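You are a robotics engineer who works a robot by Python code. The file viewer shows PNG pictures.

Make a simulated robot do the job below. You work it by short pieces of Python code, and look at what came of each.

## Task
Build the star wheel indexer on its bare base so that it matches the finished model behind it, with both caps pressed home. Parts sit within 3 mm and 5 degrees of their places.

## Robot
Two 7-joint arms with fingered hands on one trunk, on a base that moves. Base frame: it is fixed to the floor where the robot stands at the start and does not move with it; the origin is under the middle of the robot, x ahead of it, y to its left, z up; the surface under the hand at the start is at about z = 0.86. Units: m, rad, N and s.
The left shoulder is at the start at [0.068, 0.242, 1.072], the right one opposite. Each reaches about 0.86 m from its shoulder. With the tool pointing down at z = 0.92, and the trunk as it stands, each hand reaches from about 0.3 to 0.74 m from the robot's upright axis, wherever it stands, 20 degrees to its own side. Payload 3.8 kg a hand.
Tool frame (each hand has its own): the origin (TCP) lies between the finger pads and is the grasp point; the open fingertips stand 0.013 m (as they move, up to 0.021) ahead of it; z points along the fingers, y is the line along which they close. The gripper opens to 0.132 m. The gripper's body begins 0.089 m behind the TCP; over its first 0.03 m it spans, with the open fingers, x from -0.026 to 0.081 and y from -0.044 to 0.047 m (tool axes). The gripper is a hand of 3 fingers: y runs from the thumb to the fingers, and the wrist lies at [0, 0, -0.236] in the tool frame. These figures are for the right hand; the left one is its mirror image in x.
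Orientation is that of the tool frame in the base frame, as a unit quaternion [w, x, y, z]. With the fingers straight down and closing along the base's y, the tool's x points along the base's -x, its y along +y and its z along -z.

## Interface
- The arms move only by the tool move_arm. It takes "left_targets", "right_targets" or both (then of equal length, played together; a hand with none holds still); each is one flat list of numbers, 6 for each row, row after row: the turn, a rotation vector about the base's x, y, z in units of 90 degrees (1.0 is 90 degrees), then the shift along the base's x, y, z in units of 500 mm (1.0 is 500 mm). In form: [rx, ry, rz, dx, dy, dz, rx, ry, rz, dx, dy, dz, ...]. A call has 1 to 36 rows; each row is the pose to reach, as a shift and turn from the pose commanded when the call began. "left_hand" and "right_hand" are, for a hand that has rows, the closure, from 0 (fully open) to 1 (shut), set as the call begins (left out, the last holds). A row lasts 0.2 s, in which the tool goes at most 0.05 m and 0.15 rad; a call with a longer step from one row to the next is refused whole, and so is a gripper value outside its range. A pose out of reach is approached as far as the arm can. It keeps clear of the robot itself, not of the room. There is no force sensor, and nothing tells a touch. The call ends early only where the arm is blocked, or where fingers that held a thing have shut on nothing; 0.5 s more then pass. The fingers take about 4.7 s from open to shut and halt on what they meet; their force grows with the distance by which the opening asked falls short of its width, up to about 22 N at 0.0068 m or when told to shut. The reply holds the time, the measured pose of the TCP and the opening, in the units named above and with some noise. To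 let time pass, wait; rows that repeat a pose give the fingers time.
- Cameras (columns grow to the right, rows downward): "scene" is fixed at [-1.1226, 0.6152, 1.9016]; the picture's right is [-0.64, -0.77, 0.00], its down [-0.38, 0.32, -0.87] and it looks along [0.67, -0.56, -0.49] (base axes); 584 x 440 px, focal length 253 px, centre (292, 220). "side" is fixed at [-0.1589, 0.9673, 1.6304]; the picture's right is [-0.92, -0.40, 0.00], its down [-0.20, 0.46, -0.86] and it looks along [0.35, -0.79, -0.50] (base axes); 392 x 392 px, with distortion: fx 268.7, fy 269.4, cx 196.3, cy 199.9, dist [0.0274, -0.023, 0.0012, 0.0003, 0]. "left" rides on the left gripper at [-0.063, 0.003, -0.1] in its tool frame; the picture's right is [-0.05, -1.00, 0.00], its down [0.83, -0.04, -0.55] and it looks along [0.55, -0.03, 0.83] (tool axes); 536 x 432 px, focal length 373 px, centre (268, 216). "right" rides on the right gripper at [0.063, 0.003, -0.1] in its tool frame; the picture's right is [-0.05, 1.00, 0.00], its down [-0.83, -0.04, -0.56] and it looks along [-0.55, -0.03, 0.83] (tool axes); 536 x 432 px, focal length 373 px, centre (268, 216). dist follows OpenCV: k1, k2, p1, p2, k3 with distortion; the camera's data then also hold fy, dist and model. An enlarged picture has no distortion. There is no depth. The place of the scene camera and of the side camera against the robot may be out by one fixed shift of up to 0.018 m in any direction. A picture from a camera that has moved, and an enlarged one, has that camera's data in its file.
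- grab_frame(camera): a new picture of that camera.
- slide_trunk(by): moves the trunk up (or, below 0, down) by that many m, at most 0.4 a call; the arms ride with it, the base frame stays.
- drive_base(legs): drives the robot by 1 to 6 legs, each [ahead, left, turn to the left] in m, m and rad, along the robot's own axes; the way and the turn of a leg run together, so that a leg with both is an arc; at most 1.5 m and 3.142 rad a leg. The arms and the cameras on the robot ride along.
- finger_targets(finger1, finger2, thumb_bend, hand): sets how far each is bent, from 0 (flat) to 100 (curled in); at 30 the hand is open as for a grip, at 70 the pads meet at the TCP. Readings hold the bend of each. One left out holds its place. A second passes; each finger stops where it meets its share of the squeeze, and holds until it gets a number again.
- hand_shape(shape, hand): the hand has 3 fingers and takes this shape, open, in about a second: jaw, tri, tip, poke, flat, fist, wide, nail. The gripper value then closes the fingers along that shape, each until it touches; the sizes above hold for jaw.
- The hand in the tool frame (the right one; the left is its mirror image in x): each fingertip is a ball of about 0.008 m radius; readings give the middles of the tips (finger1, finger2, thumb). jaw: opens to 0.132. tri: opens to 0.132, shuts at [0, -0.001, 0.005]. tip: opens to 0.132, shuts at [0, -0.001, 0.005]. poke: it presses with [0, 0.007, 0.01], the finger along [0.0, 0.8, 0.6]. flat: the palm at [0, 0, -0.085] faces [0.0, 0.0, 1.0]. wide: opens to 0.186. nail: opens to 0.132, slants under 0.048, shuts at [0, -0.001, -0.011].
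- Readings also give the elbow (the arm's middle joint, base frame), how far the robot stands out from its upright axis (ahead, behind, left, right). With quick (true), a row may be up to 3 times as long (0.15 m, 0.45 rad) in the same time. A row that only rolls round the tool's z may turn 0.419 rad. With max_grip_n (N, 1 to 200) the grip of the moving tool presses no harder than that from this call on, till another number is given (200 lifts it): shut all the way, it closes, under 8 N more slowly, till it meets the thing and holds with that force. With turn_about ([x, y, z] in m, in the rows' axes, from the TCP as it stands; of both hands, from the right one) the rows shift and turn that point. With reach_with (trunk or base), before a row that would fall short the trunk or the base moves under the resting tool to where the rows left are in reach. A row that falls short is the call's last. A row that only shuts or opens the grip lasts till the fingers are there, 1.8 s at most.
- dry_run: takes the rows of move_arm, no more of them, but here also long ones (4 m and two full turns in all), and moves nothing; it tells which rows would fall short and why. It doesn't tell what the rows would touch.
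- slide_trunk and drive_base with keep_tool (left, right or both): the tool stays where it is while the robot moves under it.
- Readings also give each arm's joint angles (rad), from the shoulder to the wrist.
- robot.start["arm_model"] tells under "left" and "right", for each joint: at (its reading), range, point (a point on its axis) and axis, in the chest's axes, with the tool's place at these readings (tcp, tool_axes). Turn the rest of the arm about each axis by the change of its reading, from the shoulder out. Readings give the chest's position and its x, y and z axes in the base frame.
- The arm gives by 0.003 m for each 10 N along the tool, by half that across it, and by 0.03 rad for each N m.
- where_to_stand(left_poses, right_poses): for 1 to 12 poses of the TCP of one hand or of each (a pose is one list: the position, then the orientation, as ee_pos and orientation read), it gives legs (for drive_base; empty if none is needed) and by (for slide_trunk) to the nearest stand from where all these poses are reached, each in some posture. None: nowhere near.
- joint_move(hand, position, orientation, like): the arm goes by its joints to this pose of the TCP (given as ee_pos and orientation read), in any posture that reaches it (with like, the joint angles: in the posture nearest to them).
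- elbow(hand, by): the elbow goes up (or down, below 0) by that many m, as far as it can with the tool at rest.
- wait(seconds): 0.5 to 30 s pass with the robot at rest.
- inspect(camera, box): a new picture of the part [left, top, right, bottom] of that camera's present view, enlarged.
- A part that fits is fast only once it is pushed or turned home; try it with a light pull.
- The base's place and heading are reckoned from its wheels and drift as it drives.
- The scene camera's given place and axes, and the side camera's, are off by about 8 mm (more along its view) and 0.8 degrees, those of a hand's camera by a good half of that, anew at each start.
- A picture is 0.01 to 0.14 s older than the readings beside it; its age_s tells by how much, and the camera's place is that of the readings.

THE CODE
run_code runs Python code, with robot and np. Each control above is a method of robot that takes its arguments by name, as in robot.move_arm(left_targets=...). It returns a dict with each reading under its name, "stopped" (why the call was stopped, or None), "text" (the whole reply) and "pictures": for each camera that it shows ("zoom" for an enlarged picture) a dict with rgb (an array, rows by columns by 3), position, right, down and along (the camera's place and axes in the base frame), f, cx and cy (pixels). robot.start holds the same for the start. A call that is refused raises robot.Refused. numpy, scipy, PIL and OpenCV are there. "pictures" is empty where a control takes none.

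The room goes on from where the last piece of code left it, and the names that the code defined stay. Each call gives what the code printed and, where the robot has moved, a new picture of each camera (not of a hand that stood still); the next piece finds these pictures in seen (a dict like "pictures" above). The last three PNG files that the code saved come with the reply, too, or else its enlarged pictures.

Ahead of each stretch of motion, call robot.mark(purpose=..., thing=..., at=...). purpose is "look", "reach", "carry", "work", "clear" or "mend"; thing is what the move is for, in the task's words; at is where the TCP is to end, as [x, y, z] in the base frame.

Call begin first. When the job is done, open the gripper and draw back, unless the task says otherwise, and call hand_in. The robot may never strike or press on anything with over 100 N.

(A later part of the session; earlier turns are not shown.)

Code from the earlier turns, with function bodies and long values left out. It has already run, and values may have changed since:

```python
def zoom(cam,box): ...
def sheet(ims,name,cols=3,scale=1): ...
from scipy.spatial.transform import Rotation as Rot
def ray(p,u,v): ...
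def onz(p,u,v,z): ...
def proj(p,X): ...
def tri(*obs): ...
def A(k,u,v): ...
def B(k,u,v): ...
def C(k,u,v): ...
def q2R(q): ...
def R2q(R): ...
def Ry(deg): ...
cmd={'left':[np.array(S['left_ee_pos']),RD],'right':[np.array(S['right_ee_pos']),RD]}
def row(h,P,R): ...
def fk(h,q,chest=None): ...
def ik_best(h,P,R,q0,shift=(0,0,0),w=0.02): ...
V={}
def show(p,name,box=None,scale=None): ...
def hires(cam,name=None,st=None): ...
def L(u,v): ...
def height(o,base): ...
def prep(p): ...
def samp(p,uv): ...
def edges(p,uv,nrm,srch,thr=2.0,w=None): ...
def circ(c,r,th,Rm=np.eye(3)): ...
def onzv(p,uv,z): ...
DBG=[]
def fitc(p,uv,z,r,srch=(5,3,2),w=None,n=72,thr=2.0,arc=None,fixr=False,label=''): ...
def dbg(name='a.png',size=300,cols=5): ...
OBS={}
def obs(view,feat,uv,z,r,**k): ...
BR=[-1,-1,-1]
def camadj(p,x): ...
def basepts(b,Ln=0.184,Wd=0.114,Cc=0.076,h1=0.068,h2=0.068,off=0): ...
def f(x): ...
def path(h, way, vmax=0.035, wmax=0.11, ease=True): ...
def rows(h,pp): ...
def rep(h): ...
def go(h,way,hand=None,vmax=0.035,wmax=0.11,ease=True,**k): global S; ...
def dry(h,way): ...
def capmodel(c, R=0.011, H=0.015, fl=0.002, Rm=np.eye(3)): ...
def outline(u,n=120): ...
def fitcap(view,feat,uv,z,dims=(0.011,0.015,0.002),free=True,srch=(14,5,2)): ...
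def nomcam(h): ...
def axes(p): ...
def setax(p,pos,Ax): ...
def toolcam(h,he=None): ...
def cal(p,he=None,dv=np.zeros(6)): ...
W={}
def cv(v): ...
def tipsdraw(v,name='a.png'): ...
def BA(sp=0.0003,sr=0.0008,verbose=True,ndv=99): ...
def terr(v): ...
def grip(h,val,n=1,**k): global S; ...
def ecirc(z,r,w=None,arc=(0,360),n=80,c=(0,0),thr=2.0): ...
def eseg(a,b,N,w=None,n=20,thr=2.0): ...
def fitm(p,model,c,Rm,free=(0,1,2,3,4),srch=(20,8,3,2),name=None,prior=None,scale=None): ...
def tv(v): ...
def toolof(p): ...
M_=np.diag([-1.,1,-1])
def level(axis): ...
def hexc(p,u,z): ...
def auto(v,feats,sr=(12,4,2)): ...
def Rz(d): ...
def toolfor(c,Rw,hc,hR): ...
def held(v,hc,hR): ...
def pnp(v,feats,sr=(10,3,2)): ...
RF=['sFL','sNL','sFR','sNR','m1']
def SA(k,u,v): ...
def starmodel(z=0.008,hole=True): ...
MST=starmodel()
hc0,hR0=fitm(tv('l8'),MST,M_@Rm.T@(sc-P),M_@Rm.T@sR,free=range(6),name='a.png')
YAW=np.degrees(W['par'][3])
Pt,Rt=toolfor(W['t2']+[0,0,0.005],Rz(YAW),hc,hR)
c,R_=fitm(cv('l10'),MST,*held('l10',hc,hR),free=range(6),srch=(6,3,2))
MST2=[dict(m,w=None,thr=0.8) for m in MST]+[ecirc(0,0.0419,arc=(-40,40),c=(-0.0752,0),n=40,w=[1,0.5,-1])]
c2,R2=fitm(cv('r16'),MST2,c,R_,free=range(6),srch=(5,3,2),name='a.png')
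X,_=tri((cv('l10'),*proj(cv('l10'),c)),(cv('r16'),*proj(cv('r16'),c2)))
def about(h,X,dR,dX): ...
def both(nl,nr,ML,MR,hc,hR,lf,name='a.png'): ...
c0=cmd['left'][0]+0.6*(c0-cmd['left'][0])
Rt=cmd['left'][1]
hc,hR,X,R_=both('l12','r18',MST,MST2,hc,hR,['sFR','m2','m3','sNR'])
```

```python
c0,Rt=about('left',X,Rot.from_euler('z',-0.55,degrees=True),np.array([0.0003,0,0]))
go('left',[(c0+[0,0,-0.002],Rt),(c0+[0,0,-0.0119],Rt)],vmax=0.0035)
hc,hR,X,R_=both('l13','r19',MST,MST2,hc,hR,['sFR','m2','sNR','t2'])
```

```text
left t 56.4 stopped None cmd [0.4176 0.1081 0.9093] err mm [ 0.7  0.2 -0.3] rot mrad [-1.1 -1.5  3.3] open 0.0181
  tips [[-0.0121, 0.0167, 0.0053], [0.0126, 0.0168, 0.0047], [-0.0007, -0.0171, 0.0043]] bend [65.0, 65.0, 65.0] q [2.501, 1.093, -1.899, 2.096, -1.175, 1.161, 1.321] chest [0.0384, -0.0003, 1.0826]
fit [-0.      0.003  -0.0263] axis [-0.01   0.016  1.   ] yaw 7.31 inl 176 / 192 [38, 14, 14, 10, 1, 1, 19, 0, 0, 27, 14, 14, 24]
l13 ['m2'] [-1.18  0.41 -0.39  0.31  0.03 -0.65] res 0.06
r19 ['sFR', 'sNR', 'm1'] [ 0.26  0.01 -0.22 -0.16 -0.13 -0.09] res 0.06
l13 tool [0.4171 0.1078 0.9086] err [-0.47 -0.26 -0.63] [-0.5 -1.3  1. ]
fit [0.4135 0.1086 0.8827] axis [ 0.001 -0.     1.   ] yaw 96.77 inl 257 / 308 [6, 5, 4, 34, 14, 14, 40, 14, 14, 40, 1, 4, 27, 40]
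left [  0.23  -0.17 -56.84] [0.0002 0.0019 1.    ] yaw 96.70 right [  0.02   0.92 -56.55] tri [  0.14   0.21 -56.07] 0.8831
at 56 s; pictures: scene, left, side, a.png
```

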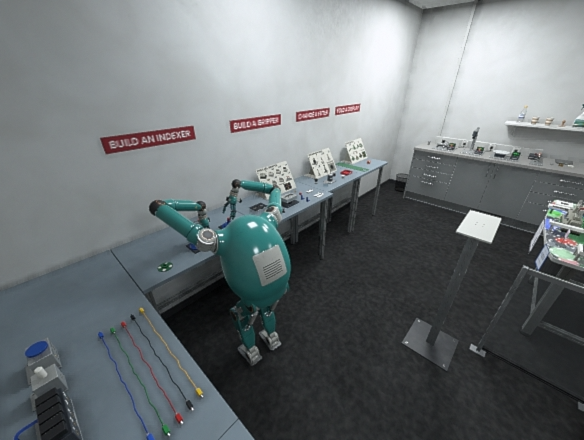

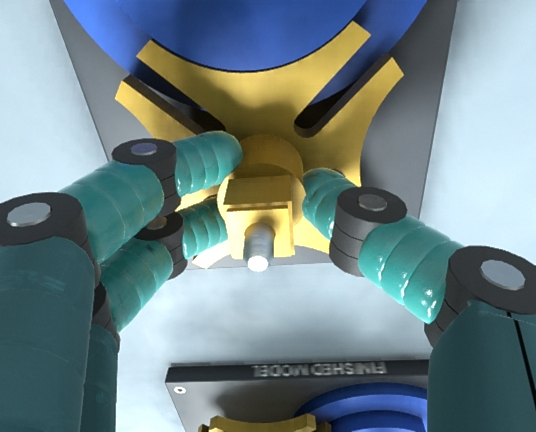

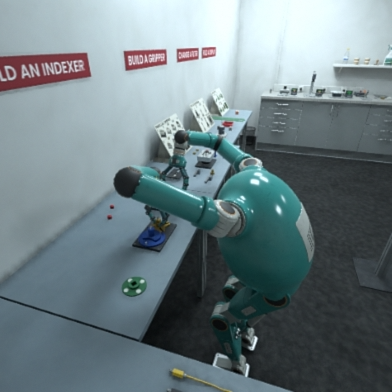

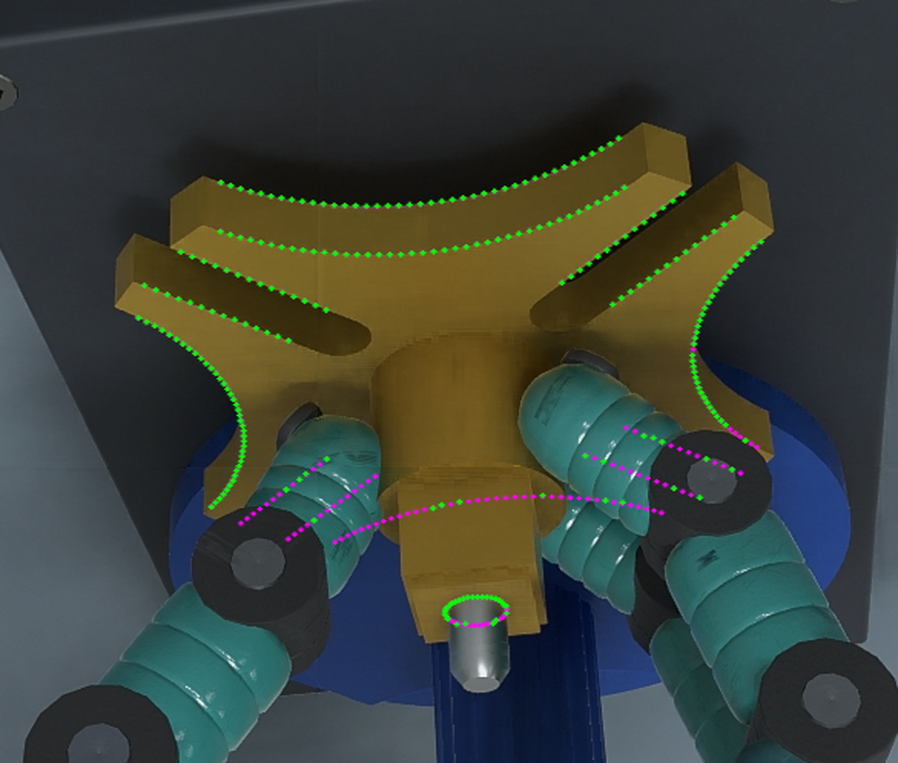

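```python
robot.mark(purpose='clear',thing='yellow star wheel',at=[0.418,0.108,0.975])
grip('left',0.57)
c0=cmd['left'][0].copy()
dl=W['dialtop']
tgt=np.array([dl[0],dl[1],0.879])-Ry(56).apply([0,0.003,0])
robot.mark(purpose='reach',thing='green dial',at=[float(x) for x in tgt])
go('left',[(c0+[0,0,0.052],Ry(89.5)),(c0+[-0.007,0.025,0.072],Ry(87)),(c0+[-0.04,0.15,0.072],Ry(74)),(tgt+[0.008,-0.03,0.07],Ry(58)),(tgt+[0,0,0.04],Ry(56))],vmax=0.036)
hires('left','l14');hires('right','r20');terr('l14');pnp('r20',RF+['t1','t2'],sr=(4,3,2))
sc,sR=fitm(cv('r20'),MST2,X,R_,free=range(6),srch=(8,4,2))
p=cv('l14')
u,c,r,i=fitc(p,proj(p,[dl[0],dl[1],0.865]),0.865,0.046,srch=(25,8,2),w=[1,0,1],label='disc');print(c,r,i)
u,c,r,i=fitc(p,proj(p,dl),0.876,0.019,srch=(20,8,2),thr=1,label='hub');print(c,r,i)
dbg('b.png');show(V['l14'],'a.png',scale=0.6)
```

```text
left t 57.7 stopped None cmd [0.4176 0.1081 0.9093] err mm [ 1.1 -0.2  0.5] rot mrad [-1.1 -1.5  3.3] open 0.0564
  tips [[-0.0116, 0.0357, 0.0052], [0.0125, 0.0364, 0.0063], [0.0001, -0.0367, 0.0043]] bend [53.0, 52.0, 53.0] q [2.499, 1.093, -1.899, 2.096, -1.175, 1.161, 1.321] chest [0.0385, -0.0002, 1.0825]
left t 60.9 stopped None cmd [0.3257 0.4303 0.919 ] err mm [-0.5 -0.  -1.4] rot mrad [-3.5 -1.9  3.6] open 0.0568
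  tips [[-0.0116, 0.0357, 0.0052], [0.0125, 0.0364, 0.0063], [0.0001, -0.0367, 0.0043]] bend [53.0, 52.0, 53.0] q [2.433, 2.224, -1.894, 2.267, -1.391, 1.59, -0.077] chest [0.0384, -0.0002, 1.0829]
l14 tool [0.325  0.43   0.9173] err [-0.73 -0.27 -1.7 ] [-2.7 -2.   2.5]
r20 ['sFL', 'sNL', 'sFR', 'sNR', 'm1', 't1', 't2'] [ 0.12 -0.18 -0.15 -0.02 -0.22 -0.23] res 0.07
fit [0.4137 0.1087 0.8825] axis [-0.001 -0.     1.   ] yaw 96.64 inl 318 / 331 [23, 14, 14, 40, 14, 14, 40, 14, 14, 40, 13, 14, 24, 40]
[0.323  0.4326 0.865 ] 0.045534415431370094 0.3194444444444444
[0.3227 0.4314 0.876 ] 0.019098194847833483 0.9861111111111112
at 61 s; pictures: scene, left, side, b.png, a.png
```

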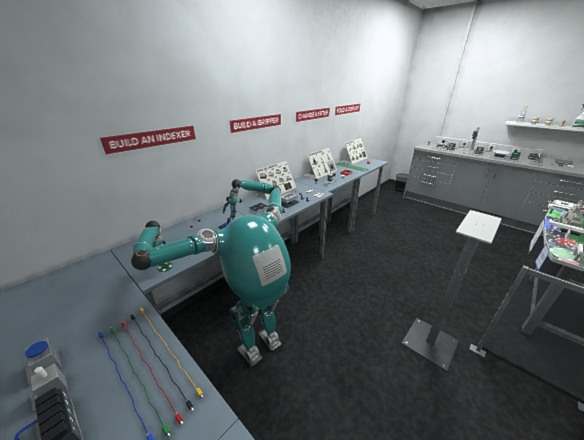

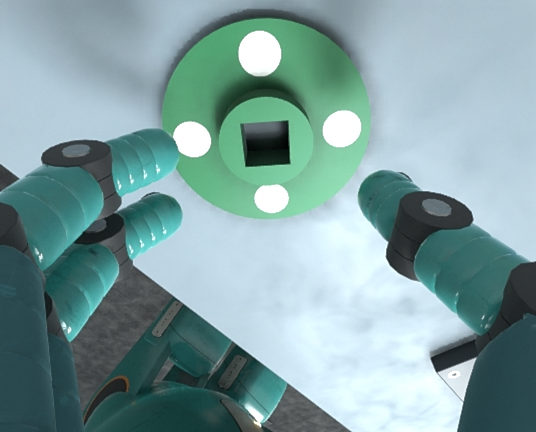

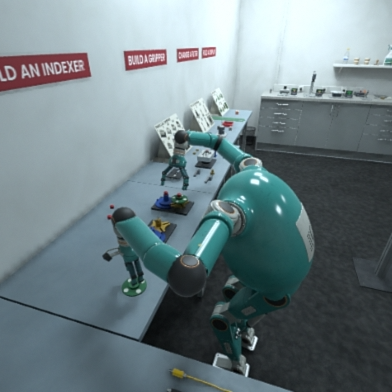

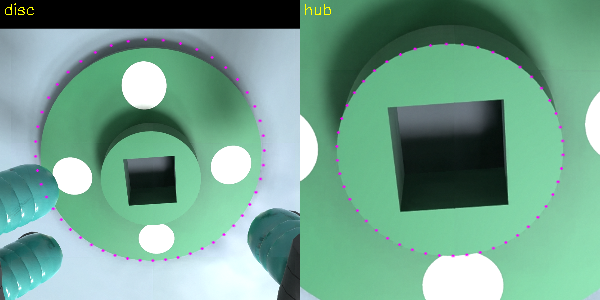

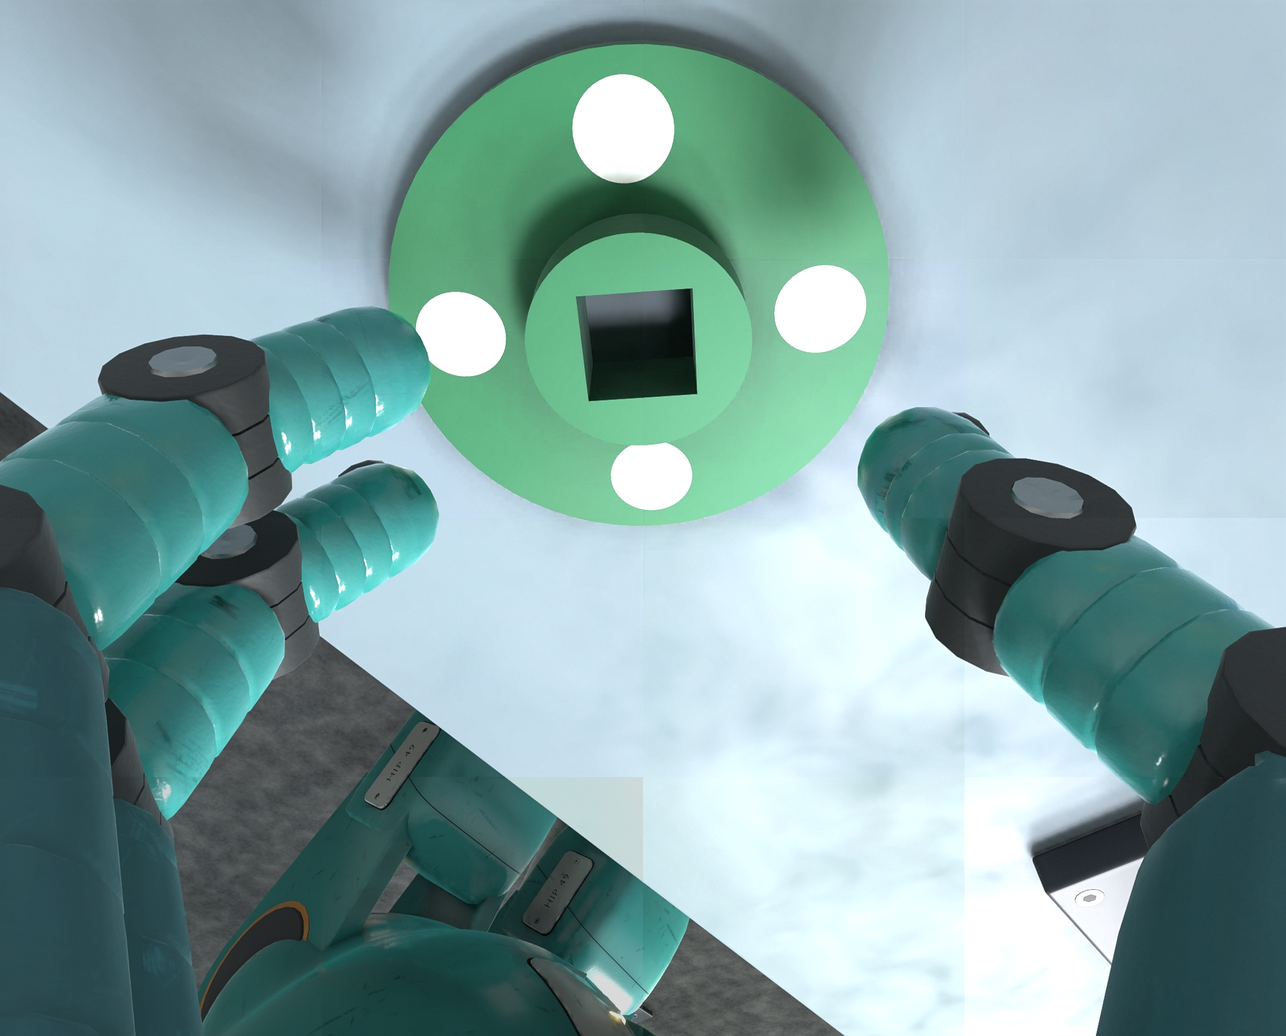

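```python
OBS['l14','dialtop']=u
obs('l14','dot1',(820/.6,309/.6),0.865,0.008,w=BR)
obs('l14','dot2',(651/.6,475/.6),0.865,0.008,w=BR);obs('r15','dot2',(850+1151/2,1080+140/2),0.865,0.008,w=BR,srch=(3,1.5))
auto('l14',['sNL'])
BA(sp=0.0004,sr=0.001,ndv=2)
p=cv('l14');dl=W['dialtop'];zd=(W['dot1'][2]+W['dot2'][2])/2
GW=[1,-2,1]
u,c,r,i=fitc(p,proj(p,[dl[0],dl[1],zd]),zd,0.045,srch=(8,3,2),w=GW,label='disc');print('disc',c,r,i,height((p,*u),dl))
u,c,r,i=fitc(p,proj(p,dl),dl[2],0.019,srch=(4,2),thr=1,label='hub');print('hub',c,r,i)
for uv in((820,309),(651,475),(461,334),(623,128)):
    u,c,r,i=fitc(p,np.array(uv)/.6,zd,0.008,w=BR);d=c-dl;print(np.hypot(*d[:2]),np.degrees(np.arctan2(d[1],d[0])),r)
DBG.clear()
def sq(z,h,w=None,thr=1.5,n=16):
    return [eseg(Rz(90*k)@[h,-h,z],Rz(90*k)@[h,h,z],Rz(90*k)[:,0],w=w,n=n,thr=thr) for k in range(4)]
for m in sq(0,0.0094,w=[1,1,1]):
    R0=Rz(62.6);u=proj(p,m['X']@R0.T+dl);o=proj(p,(m['X']+1e-4*m['N'])@R0.T+dl)-u;o/=np.linalg.norm(o,axis=1)[:,None]
    e,ok,b=edges(p,u,o,6,2,[1,1,1]);d=(onzv(p,e,dl[2])-dl)@R0@m['N'][0];print((d[[0,5,10,15]]*1000).round(2))
```

```text
l14 dot1 [1367.5  517.3] [0.3551 0.418  0.865 ] r 8.15 inl 1.00
l14 dot2 [1086.2  794.3] [0.3117 0.4037 0.865 ] r 8.13 inl 0.88
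r15 dot2 [1425.2 1150.3] [0.3061 0.4072 0.865 ] r 8.20 inl 1.00
l14 sNL d mm [-0.31 -1.61  0.  ] r 3.77 inl 0.94 
left [ 2.6  0.7  1.6 -6.6  7.2 12.2] +- [0.3 0.3 0.4 0.4 0.5 0.8]
right [-2.6  2.9  5.   5.3 -1.9  0.8] +- [0.2 0.2 0.4 0.5 0.4 0.7]
side [-1.7  2.4 -8.1 -0.8  2.6  8.9] +- [2.2 1.7 2.4 1.6 1.9 1.4]
par [ 0.4089  0.145   0.8723  1.6883  0.1826  0.1124  0.0752  0.067   0.4586 -0.1131  0.1148] [96.7316  6.5771]
t1 [0.4045 0.1823 0.9393]
t2 [0.4134 0.1076 0.9393]
capA [0.7482 0.0338 0.8756]
capB [0.6946 0.118  0.8756]
d4 [0.4034 0.1823 1.0004]
dialtop [0.3228 0.4319 0.8759]
dot1 [0.3513 0.4172 0.8652]
dot2 [0.3081 0.4033 0.8653]
drvtop [0.5643 0.3196 0.9162]
sp7 [0.4129 0.1089 0.9855]
sp8 [0.413  0.1068 0.9537]
spacer [0.6167 0.0316 0.8707]
startop [0.4827 0.5221 0.905 ]
l14 [ 0.25  0.29 -0.36  0.72 -0.11 -0.26]
r20 [ 0.08 -0.15 -0.1   0.02 -0.1  -0.23]
px rms 0.11 []
disc [0.3229 0.4319 0.8653] 0.04403363064909482 0.9444444444444444 [0.3228 0.4319 0.8651]
hub [0.3228 0.4319 0.8759] 0.019074821389619263 0.9861111111111112
0.032056708114507615 -27.274385233137377 0.008053876859177793
0.0321244016942069 -117.25991486153865 0.00806803595719775
0.03207893310476477 152.8195466621232 0.00805569518067069
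0.03205525041221375 62.74566236740924 0.00803704732638939
[9.46 9.47 9.46 9.43]
[9.53 9.5  9.49 9.46]
[9.55 9.51 9.53 9.48]
[9.5  9.5  9.52 9.47]
at 61 s; pictures: none, as the robot has not moved
```

```python
MDI=[ecirc(0.005,0.04405,w=GW,n=140),ecirc(0.0158,0.01907,n=90,thr=1)]+[ecirc(0.0052,0.00805,c=0.03207*Rz(90*k)[:2,0],w=BR,n=36) for k in range(4)]+sq(0.0158,0.00949,w=[1,1,1])
dc,dR=fitm(cv('l14'),MDI,dl-[0,0,0.0158],Rz(62.75),free=range(6),srch=(5,3,2))
e,er=terr('l14')
tgt=np.array([dc[0],dc[1],0.880])-Ry(56).apply([0,0.0028,0])-[e[0]*0.7,e[1]*0.7,0]
go('left',[(tgt,Ry(56))],vmax=0.014)
hires('left','l15');terr('l15')
P,Rm=cv('l15')['tool']
hc0,hR0=fitm(tv('l15'),MDI,M_@Rm.T@(dc-P),M_@Rm.T@dR,free=range(6),name='a.png')
```

```text
fit [0.3228 0.4319 0.8602] axis [0.001 0.    1.   ] yaw 62.75 inl 417 / 419 [131, 88, 36, 31, 31, 36, 16, 16, 16, 16]
l14 tool [0.3252 0.4303 0.9169] err [-0.48  0.02 -2.06] [-2.  -2.1  2.2]
left t 62.2 stopped None cmd [0.3255 0.4303 0.88  ] err mm [ 0.9 -0.6  0.4] rot mrad [-2.6 -3.6  3.6] open 0.0568
  tips [[-0.0116, 0.0357, 0.0052], [0.0125, 0.0364, 0.0063], [0.0001, -0.0367, 0.0043]] bend [53.0, 52.0, 53.0] q [2.403, 2.211, -2.005, 2.283, -1.473, 1.473, -0.07] chest [0.039, 0.0003, 1.0838]
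l15 tool [0.3265 0.4298 0.8795] err [ 1.04 -0.46 -0.51] [-0.7 -4.1  3.1]
fit [-0.0003  0.0043 -0.0198] axis [ 0.001 -0.003  1.   ] yaw 6.57 inl 374 / 389 [109, 89, 36, 21, 27, 28, 16, 16, 16, 16]
at 62 s; pictures: scene, left, side, a.png
```

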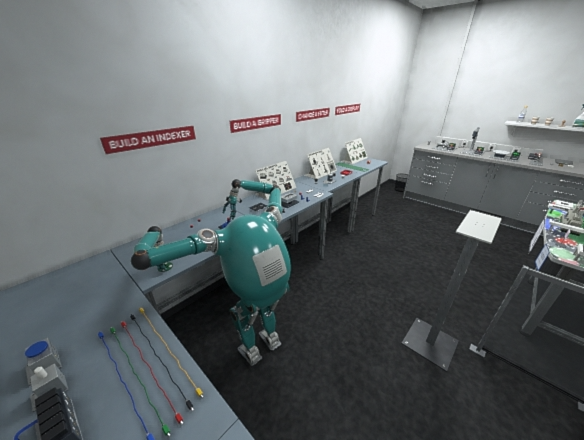

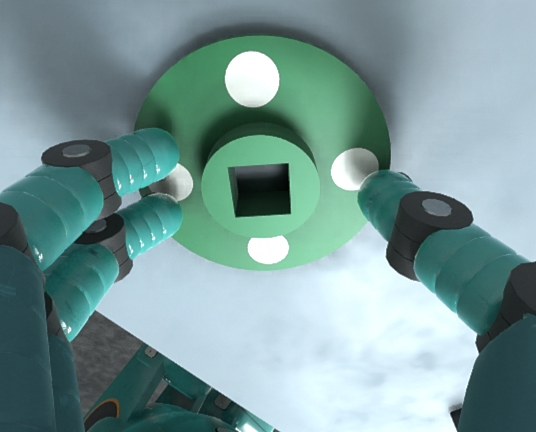

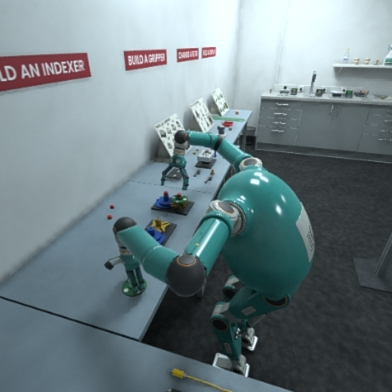

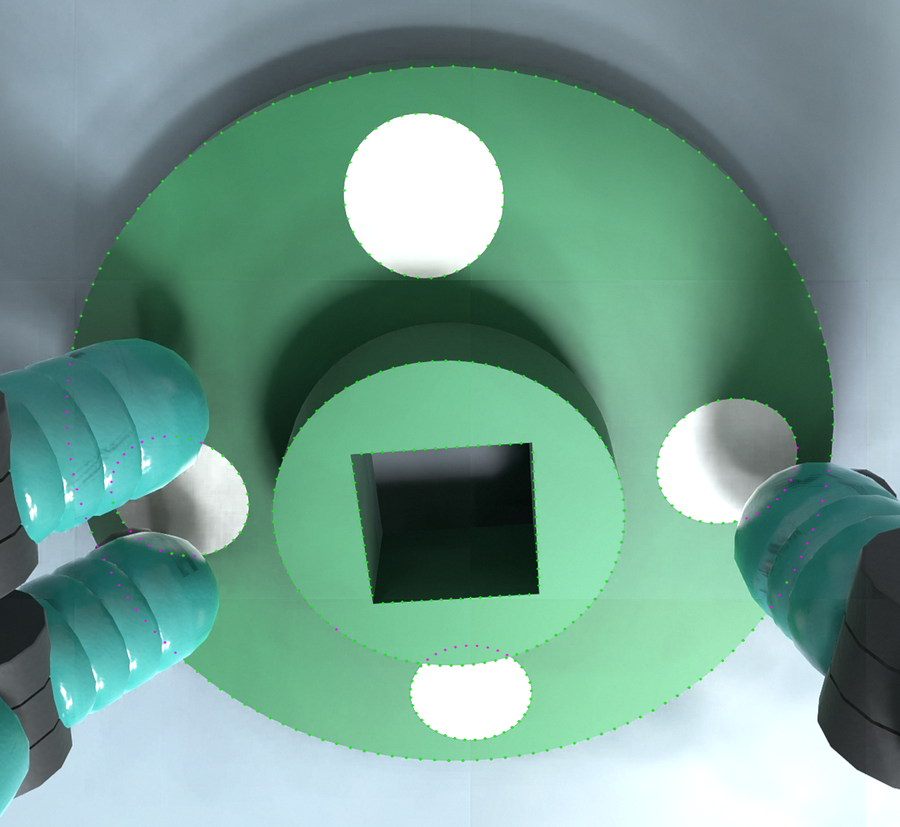

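```python
t_=cmd['left'][0]+Ry(56).apply([0.0002,0.0013,0.0009])
go('left',[(t_,Ry(56))])
grip('left',1.0,max_grip_n=12)
hires('left','l16')
hc1,hR1=fitm(tv('l16'),MDI,hc0,hR0,free=range(6),srch=(30,15,8,3,2))
robot.mark(purpose='carry',thing='green dial',at=[0.416,0.108,0.931])
go('left',[(cmd['left'][0]+[0,0,0.035],Ry(56))],vmax=0.013)
hires('left','l17');terr('l17')
hc,hR=fitm(tv('l17'),MDI,hc1,hR1,free=range(6),srch=(30,15,8,3,2),name='a.png')
```

```text
left t 62.6 stopped None cmd [0.3243 0.4309 0.8791] err mm [ 0.2 -0.4  0.4] rot mrad [-2.6 -3.6  3.6] open 0.0562
  tips [[-0.0116, 0.0357, 0.0052], [0.0124, 0.0367, 0.0047], [0.0001, -0.0367, 0.0043]] bend [53.0, 53.0, 53.0] q [2.4, 2.218, -2.004, 2.283, -1.475, 1.473, -0.073] chest [0.0389, 0.0002, 1.0838]
left t 64.5 stopped None cmd [0.3243 0.4309 0.8791] err mm [ 0.2 -0.3  0. ] rot mrad [-2.6 -3.6  3.6] open 0.0307
  tips [[-0.0118, 0.0213, 0.0052], [0.0116, 0.023, 0.0045], [0.0003, -0.0247, 0.004]] bend [61.0, 61.0, 60.0] q [2.4, 2.218, -2.004, 2.285, -1.475, 1.473, -0.073] chest [0.039, 0.0003, 1.0838]
fit [-0.0004  0.002  -0.0184] axis [ 0.001 -0.003  1.   ] yaw 6.67 inl 335 / 356 [100, 71, 35, 12, 29, 24, 16, 16, 16, 16]
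left t 65.8 stopped None cmd [0.3243 0.4309 0.9141] err mm [ 1.4  1.2 -0.2] rot mrad [-2.6 -3.6  3.6] open 0.0304
  tips [[-0.0118, 0.0213, 0.0052], [0.0116, 0.023, 0.0045], [0.0003, -0.0247, 0.004]] bend [61.0, 61.0, 60.0] q [2.454, 2.231, -1.92, 2.269, -1.405, 1.59, -0.079] chest [0.04, -0.0003, 1.0816]
l17 tool [0.3257 0.4318 0.9136] err [ 1.38  0.92 -0.45] [-1.5 -3.5  3.4]
fit [-0.0005  0.0021 -0.0185] axis [ 0.008 -0.002  1.   ] yaw 6.65 inl 328 / 353 [98, 71, 36, 8, 27, 24, 16, 16, 16, 16]
at 66 s; pictures: scene, left, side, a.png
```

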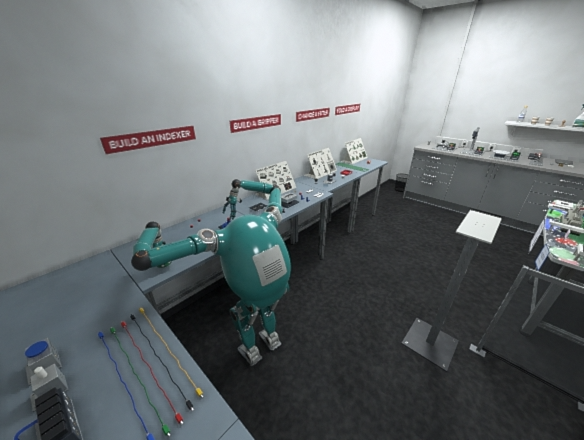

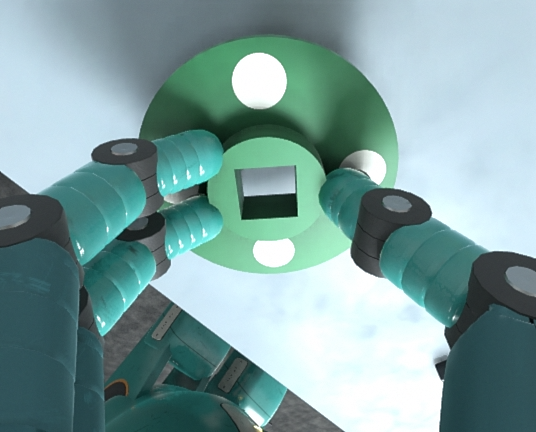

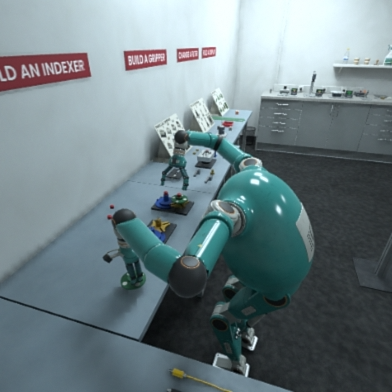

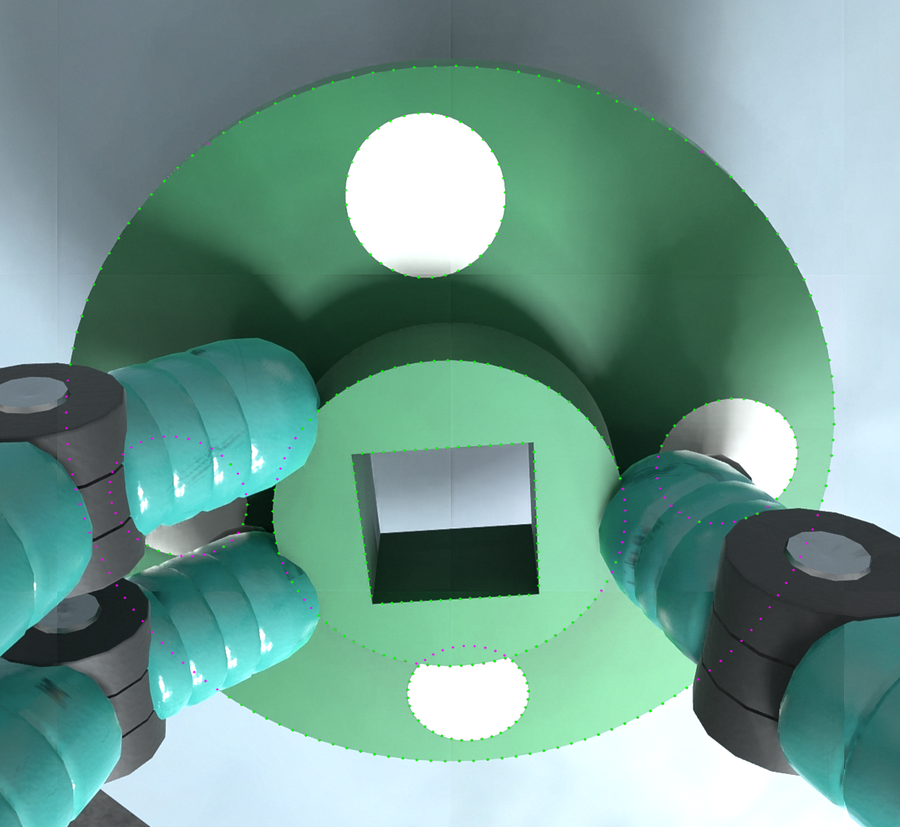

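```python
SQ=np.array([W['t2'][0]+0.0001,W['t2'][1],0.928])
Pt,Rt=toolfor(SQ+[0,0,0.0045],Rz(96.68),hc,hR);print(Pt)
Pt+=[0.0003,0.0004,0]
c0=cmd['left'][0]
go('left',[(c0+[0.008,-0.035,0.035],Ry(60)),(c0+[0.03,-0.12,0.066],Ry(69)),(Pt+[-0.006,0.022,0.03],Rt),(Pt+[0,0,0.02],Rt)],vmax=0.034)
go('left',[(Pt,Rt)],vmax=0.007)
MDI2=[dict(m,w=None,thr=0.8) for m in MDI]+[ecirc(0,0.04405,arc=(100,260),n=70,w=GW)]
hc,hR,X,R_=both('l18','r21',MDI,MDI2,hc,hR,['sFR','m2','m3','sNR'])
show(V['l18'],'b.png',scale=0.6)
```

```text
[0.4155 0.1079 0.9511]
left t 68.8 stopped None cmd [0.4158 0.1083 0.9711] err mm [0.9 1.1 2.1] rot mrad [-1.1 -2.7 -0.6] open 0.0303
  tips [[-0.0118, 0.0213, 0.0052], [0.0116, 0.023, 0.0045], [0.0003, -0.0247, 0.004]] bend [61.0, 61.0, 60.0] q [2.559, 1.131, -1.773, 2.051, -1.086, 1.337, 1.309] chest [0.04, -0.0004, 1.0816]
left t 70.0 stopped None cmd [0.4158 0.1083 0.9511] err mm [ 1.1 -0.5  0. ] rot mrad [-2.5 -1.3 -2. ] open 0.0303
  tips [[-0.0118, 0.0213, 0.0052], [0.0116, 0.023, 0.0045], [0.0003, -0.0247, 0.004]] bend [61.0, 61.0, 60.0] q [2.524, 1.121, -1.787, 2.079, -1.129, 1.293, 1.337] chest [0.04, -0.0004, 1.0816]
fit [-0.0005  0.0021 -0.0185] axis [ 0.009 -0.001  1.   ] yaw 6.63 inl 325 / 353 [98, 69, 34, 10, 27, 23, 16, 16, 16, 16]
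l18 ['m2', 'm3'] [-0.94  0.59  0.3  -0.4  -0.49 -0.64] res 0.11
r21 ['sFR', 'sNR', 'm1'] [ 0.1  -0.01 -0.05 -0.05 -0.04 -0.05] res 0.02
l18 tool [0.4167 0.1084 0.9513] err [0.81 0.11 0.27] [-0.7 -1.2 -3.1]
fit [0.4144 0.1073 0.9331] axis [-0.002 -0.     1.   ] yaw 96.58 inl 389 / 454 [103, 59, 5, 24, 36, 28, 16, 16, 16, 16, 70]
left [ 1.24  0.49 -6.57] [-0.0014  0.0016  1.    ] yaw 96.48 right [ 1.07 -0.3  -6.2 ] tri [ 1.14  0.48 -6.59] 0.9327
at 70 s; pictures: scene, left, side, a.png, b.png
```

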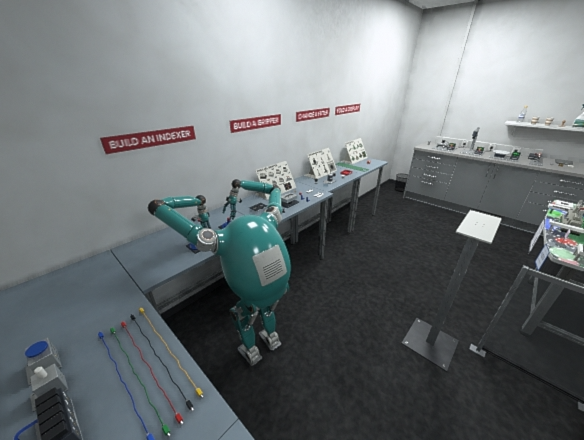

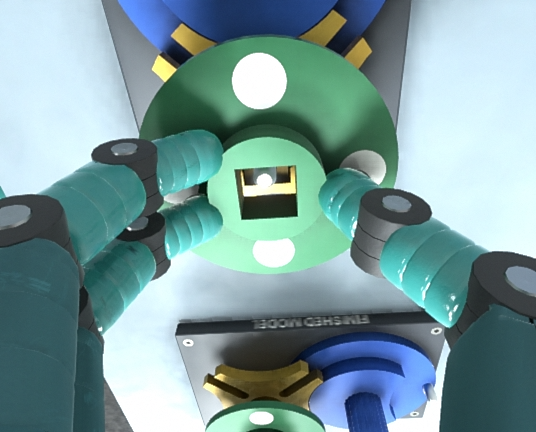

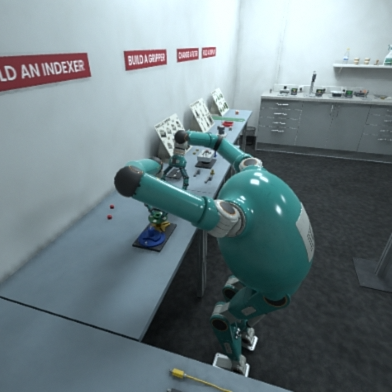

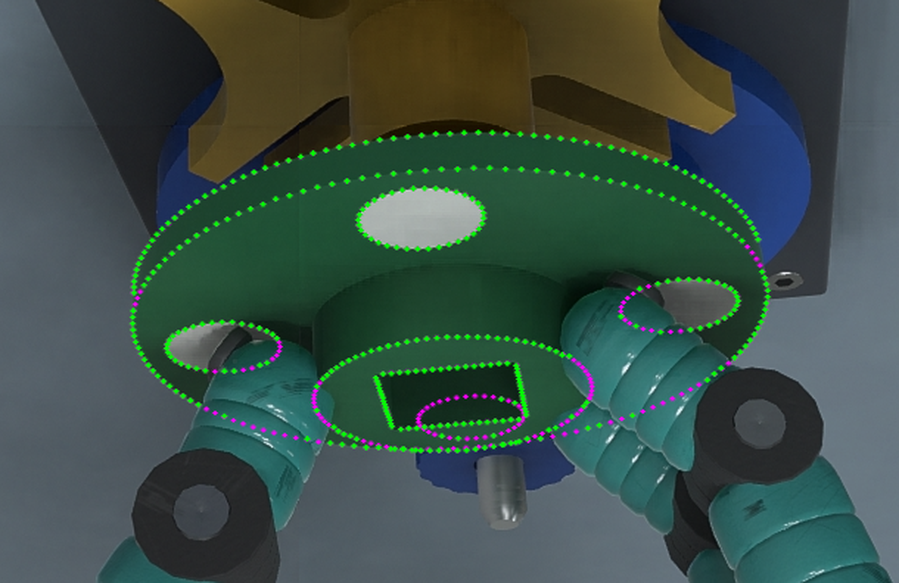

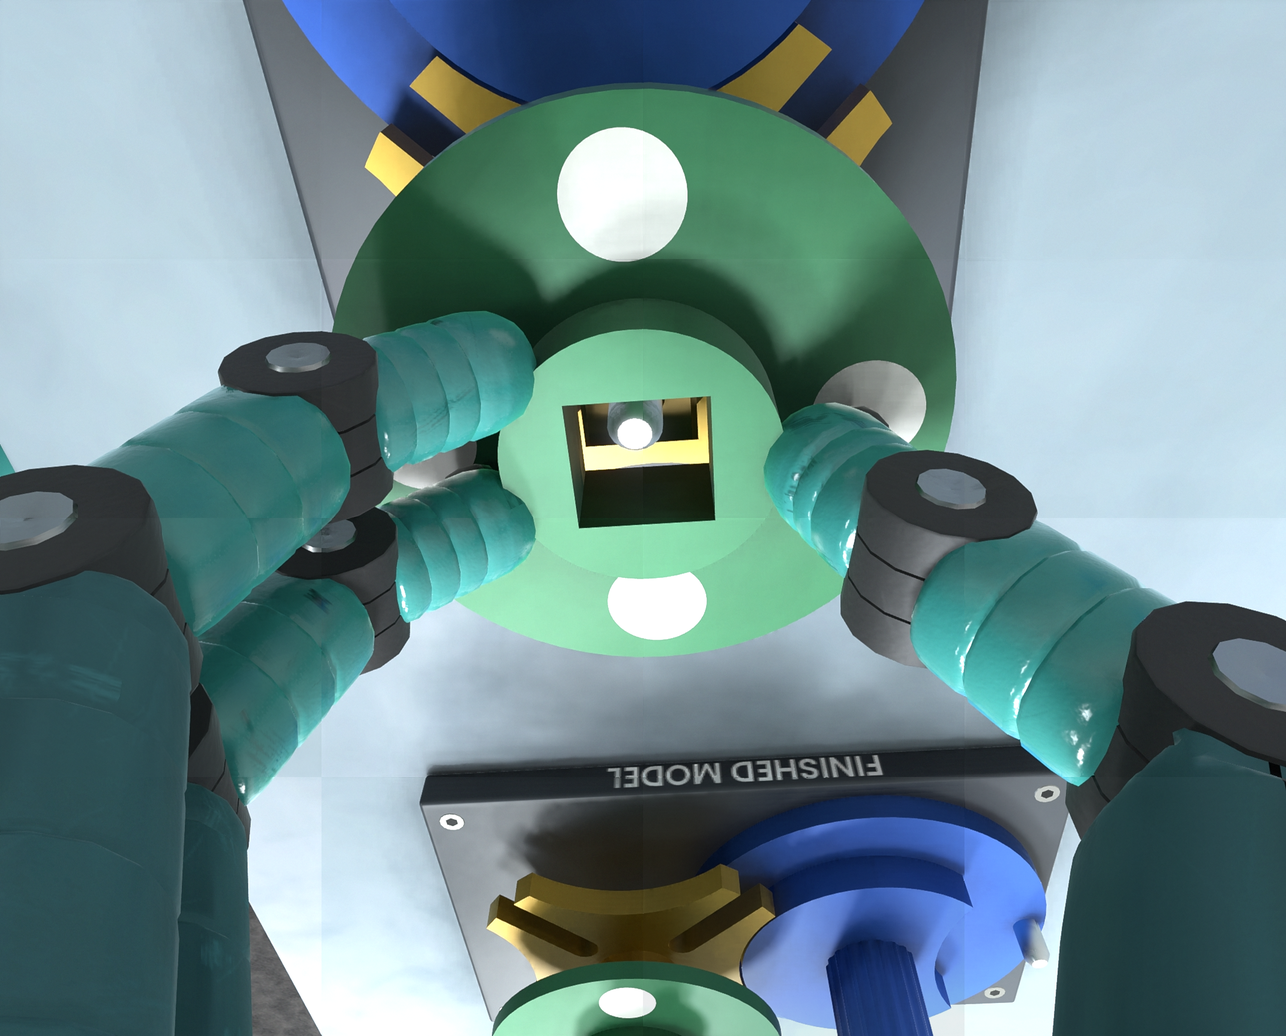

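```python
pnp('l18',['m1','m2','m3','t2']);c,R_=held('l18',hc,hR);print((c-W['t2'])*1000)
c_s,R_s=fitm(cv('l18'),[MST[0],MST[1],MST[2],MST[10],MST[11]],[*W['t2'][:2],0.8828],Rz(96.7),free=(0,1,5),srch=(5,3,2));print((c_s-W['t2'])*1000)
d=(c+X)/2-SQ;print(d)
c0,Rt=about('left',X,Rot.from_euler('z',0.15,degrees=True),np.array([-d[0],-d[1],0]))
go('left',[(c0+[0,0,-0.002],Rt),(c0+[0,0,-0.0048],Rt)],vmax=0.0025,ease=False)
LF=['m1','m2','m3','t2']
hc,hR,X,R_=both('l19','r22',MDI,MDI2,hc,hR,LF)
show(V['l19'],'b.png',box=[800,520,1340,1000],scale=1.5)
```

```text
l18 ['m1', 'm2', 'm3'] [-0.93  0.53  0.4   0.05 -0.75 -0.77] res 0.17
[ 1.2595  0.4438 -6.4789]
fit [0.4138 0.1078 0.8828] axis [0. 0. 1.] yaw 96.68 inl 39 / 39 [18, 4, 6, 6, 5]
[  0.4445   0.1795 -56.536 ]
[0.0011 0.0005 0.0048]
left t 71.0 stopped None cmd [0.4147 0.1079 0.9463] err mm [ 0.3 -0.8  2.1] rot mrad [-1.1 -2.7 -3.2] open 0.0303
  tips [[-0.0118, 0.0213, 0.0052], [0.0116, 0.023, 0.0045], [0.0003, -0.0247, 0.004]] bend [61.0, 61.0, 60.0] q [2.527, 1.114, -1.81, 2.086, -1.134, 1.274, 1.342] chest [0.0388, -0.0002, 1.0828]
fit [-0.0005  0.0021 -0.0185] axis [ 0.009 -0.001  1.   ] yaw 6.63 inl 323 / 344 [98, 71, 34, 11, 27, 24, 10, 16, 16, 16]
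l19 ['m1', 'm2', 'm3'] [-0.31 -0.37 -2.17  0.4  -1.22  1.41] res 1.45
r22 ['sFR', 'sNR', 'm1'] [-0.02 -0.04 -0.3  -0.16  0.18 -0.16] res 0.06
l19 tool [0.4145 0.1069 0.9454] err [-0.27 -0.97 -0.81] [ 1.2 -2.3 -3.5]
fit [0.4129 0.1067 0.9276] axis [-0.001 -0.001  1.   ] yaw 96.58 inl 386 / 456 [111, 52, 6, 24, 36, 24, 16, 16, 15, 16, 70]
left [ -0.92  -1.01 -12.44] [-0.0025 -0.0005  1.    ] yaw 96.61 right [ -0.47  -0.93 -11.75] tri [ -0.7   -0.71 -11.86] 0.9275
at 71 s; pictures: scene, left, side, a.png, b.png
```

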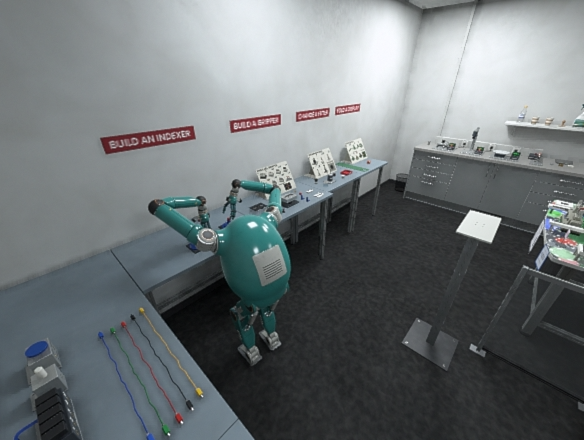

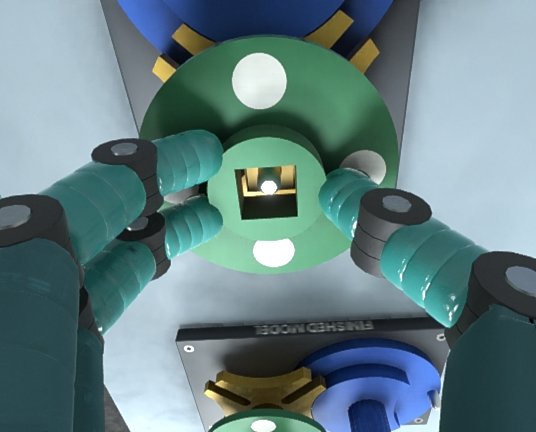

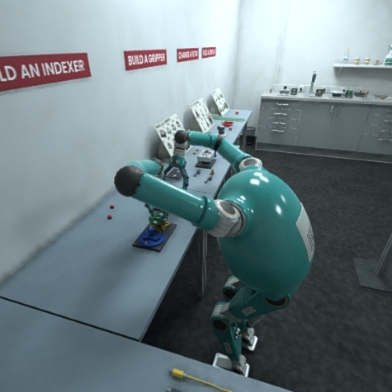

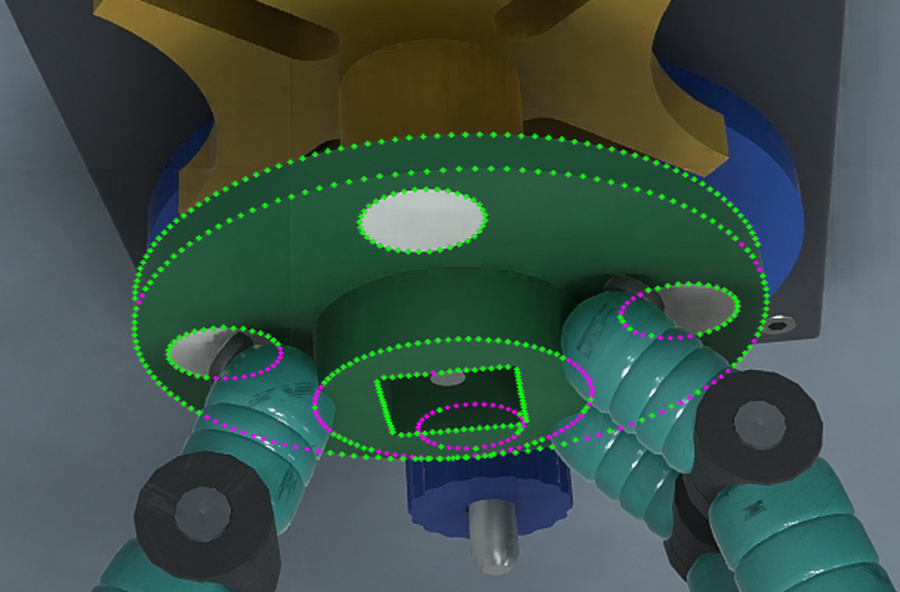

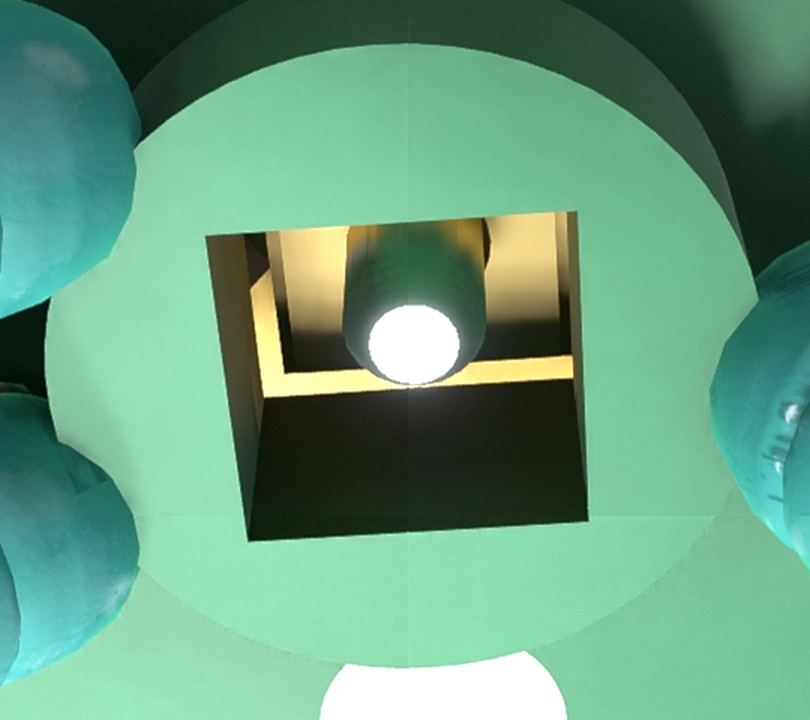

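```python
del OBS['l19','m1']
go('left',[(cmd['left'][0]+[0.0007,0.0007,-0.0003],cmd['left'][1])])
LF=['m2','m3']
hc,hR,X,R_=both('l20','r23',MDI,MDI2,hc,hR,LF)
def relpost(nl,nr,c):
    ul=fitc(cv(nl),proj(cv(nl),W['t2']),W['t2'][2],0.0025,w=BR,srch=(10,4,2));DBG.clear()
    print('tip seen',((ul[1]-W['t2'])*1000).round(2),ul[2:],'dial - tip',((c-ul[1])*1000).round(2))
relpost('l20','r23',held('l20',hc,hR)[0])
show(V['l20'],'b.png',box=[800,520,1340,1000],scale=1.5)
```

```text
left t 71.4 stopped None cmd [0.4154 0.1086 0.946 ] err mm [-0.9 -0.2 -0.1] rot mrad [-1.1  0.1 -4.6] open 0.0303
  tips [[-0.0118, 0.0213, 0.0052], [0.0116, 0.023, 0.0045], [0.0003, -0.0247, 0.004]] bend [61.0, 61.0, 60.0] q [2.525, 1.115, -1.81, 2.086, -1.136, 1.272, 1.339] chest [0.0388, -0.0002, 1.0826]
fit [-0.0005  0.0021 -0.0185] axis [ 0.009 -0.001  1.   ] yaw 6.63 inl 322 / 345 [96, 71, 34, 12, 27, 25, 9, 16, 16, 16]
l20 ['m2', 'm3'] [ 0.44 -0.06 -0.05 -0.04 -0.26  0.18] res 0.04
r23 ['sFR', 'sNR', 'm1'] [ 0.13 -0.12 -0.12 -0.09 -0.01 -0.15] res 0.02
l20 tool [0.4153 0.108  0.9456] err [-0.1  -0.57 -0.31] [-0.6 -0.8 -4.8]
fit [0.4133 0.1069 0.9277] axis [-0.001 -0.001  1.   ] yaw 96.55 inl 390 / 443 [112, 57, 6, 22, 36, 26, 16, 16, 14, 16, 69]
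left [ -0.08   0.05 -12.26] [-0.001   0.0016  1.    ] yaw 96.54 right [ -0.04  -0.69 -11.68] tri [ -0.08   0.13 -12.1 ] 0.9272
tip seen [-0.04  0.25  0.  ] (np.float64(0.0024635487659563694), np.float64(1.0)) dial - tip [ -0.04  -0.21 -12.26]
at 71 s; pictures: scene, side, a.png, b.png
```

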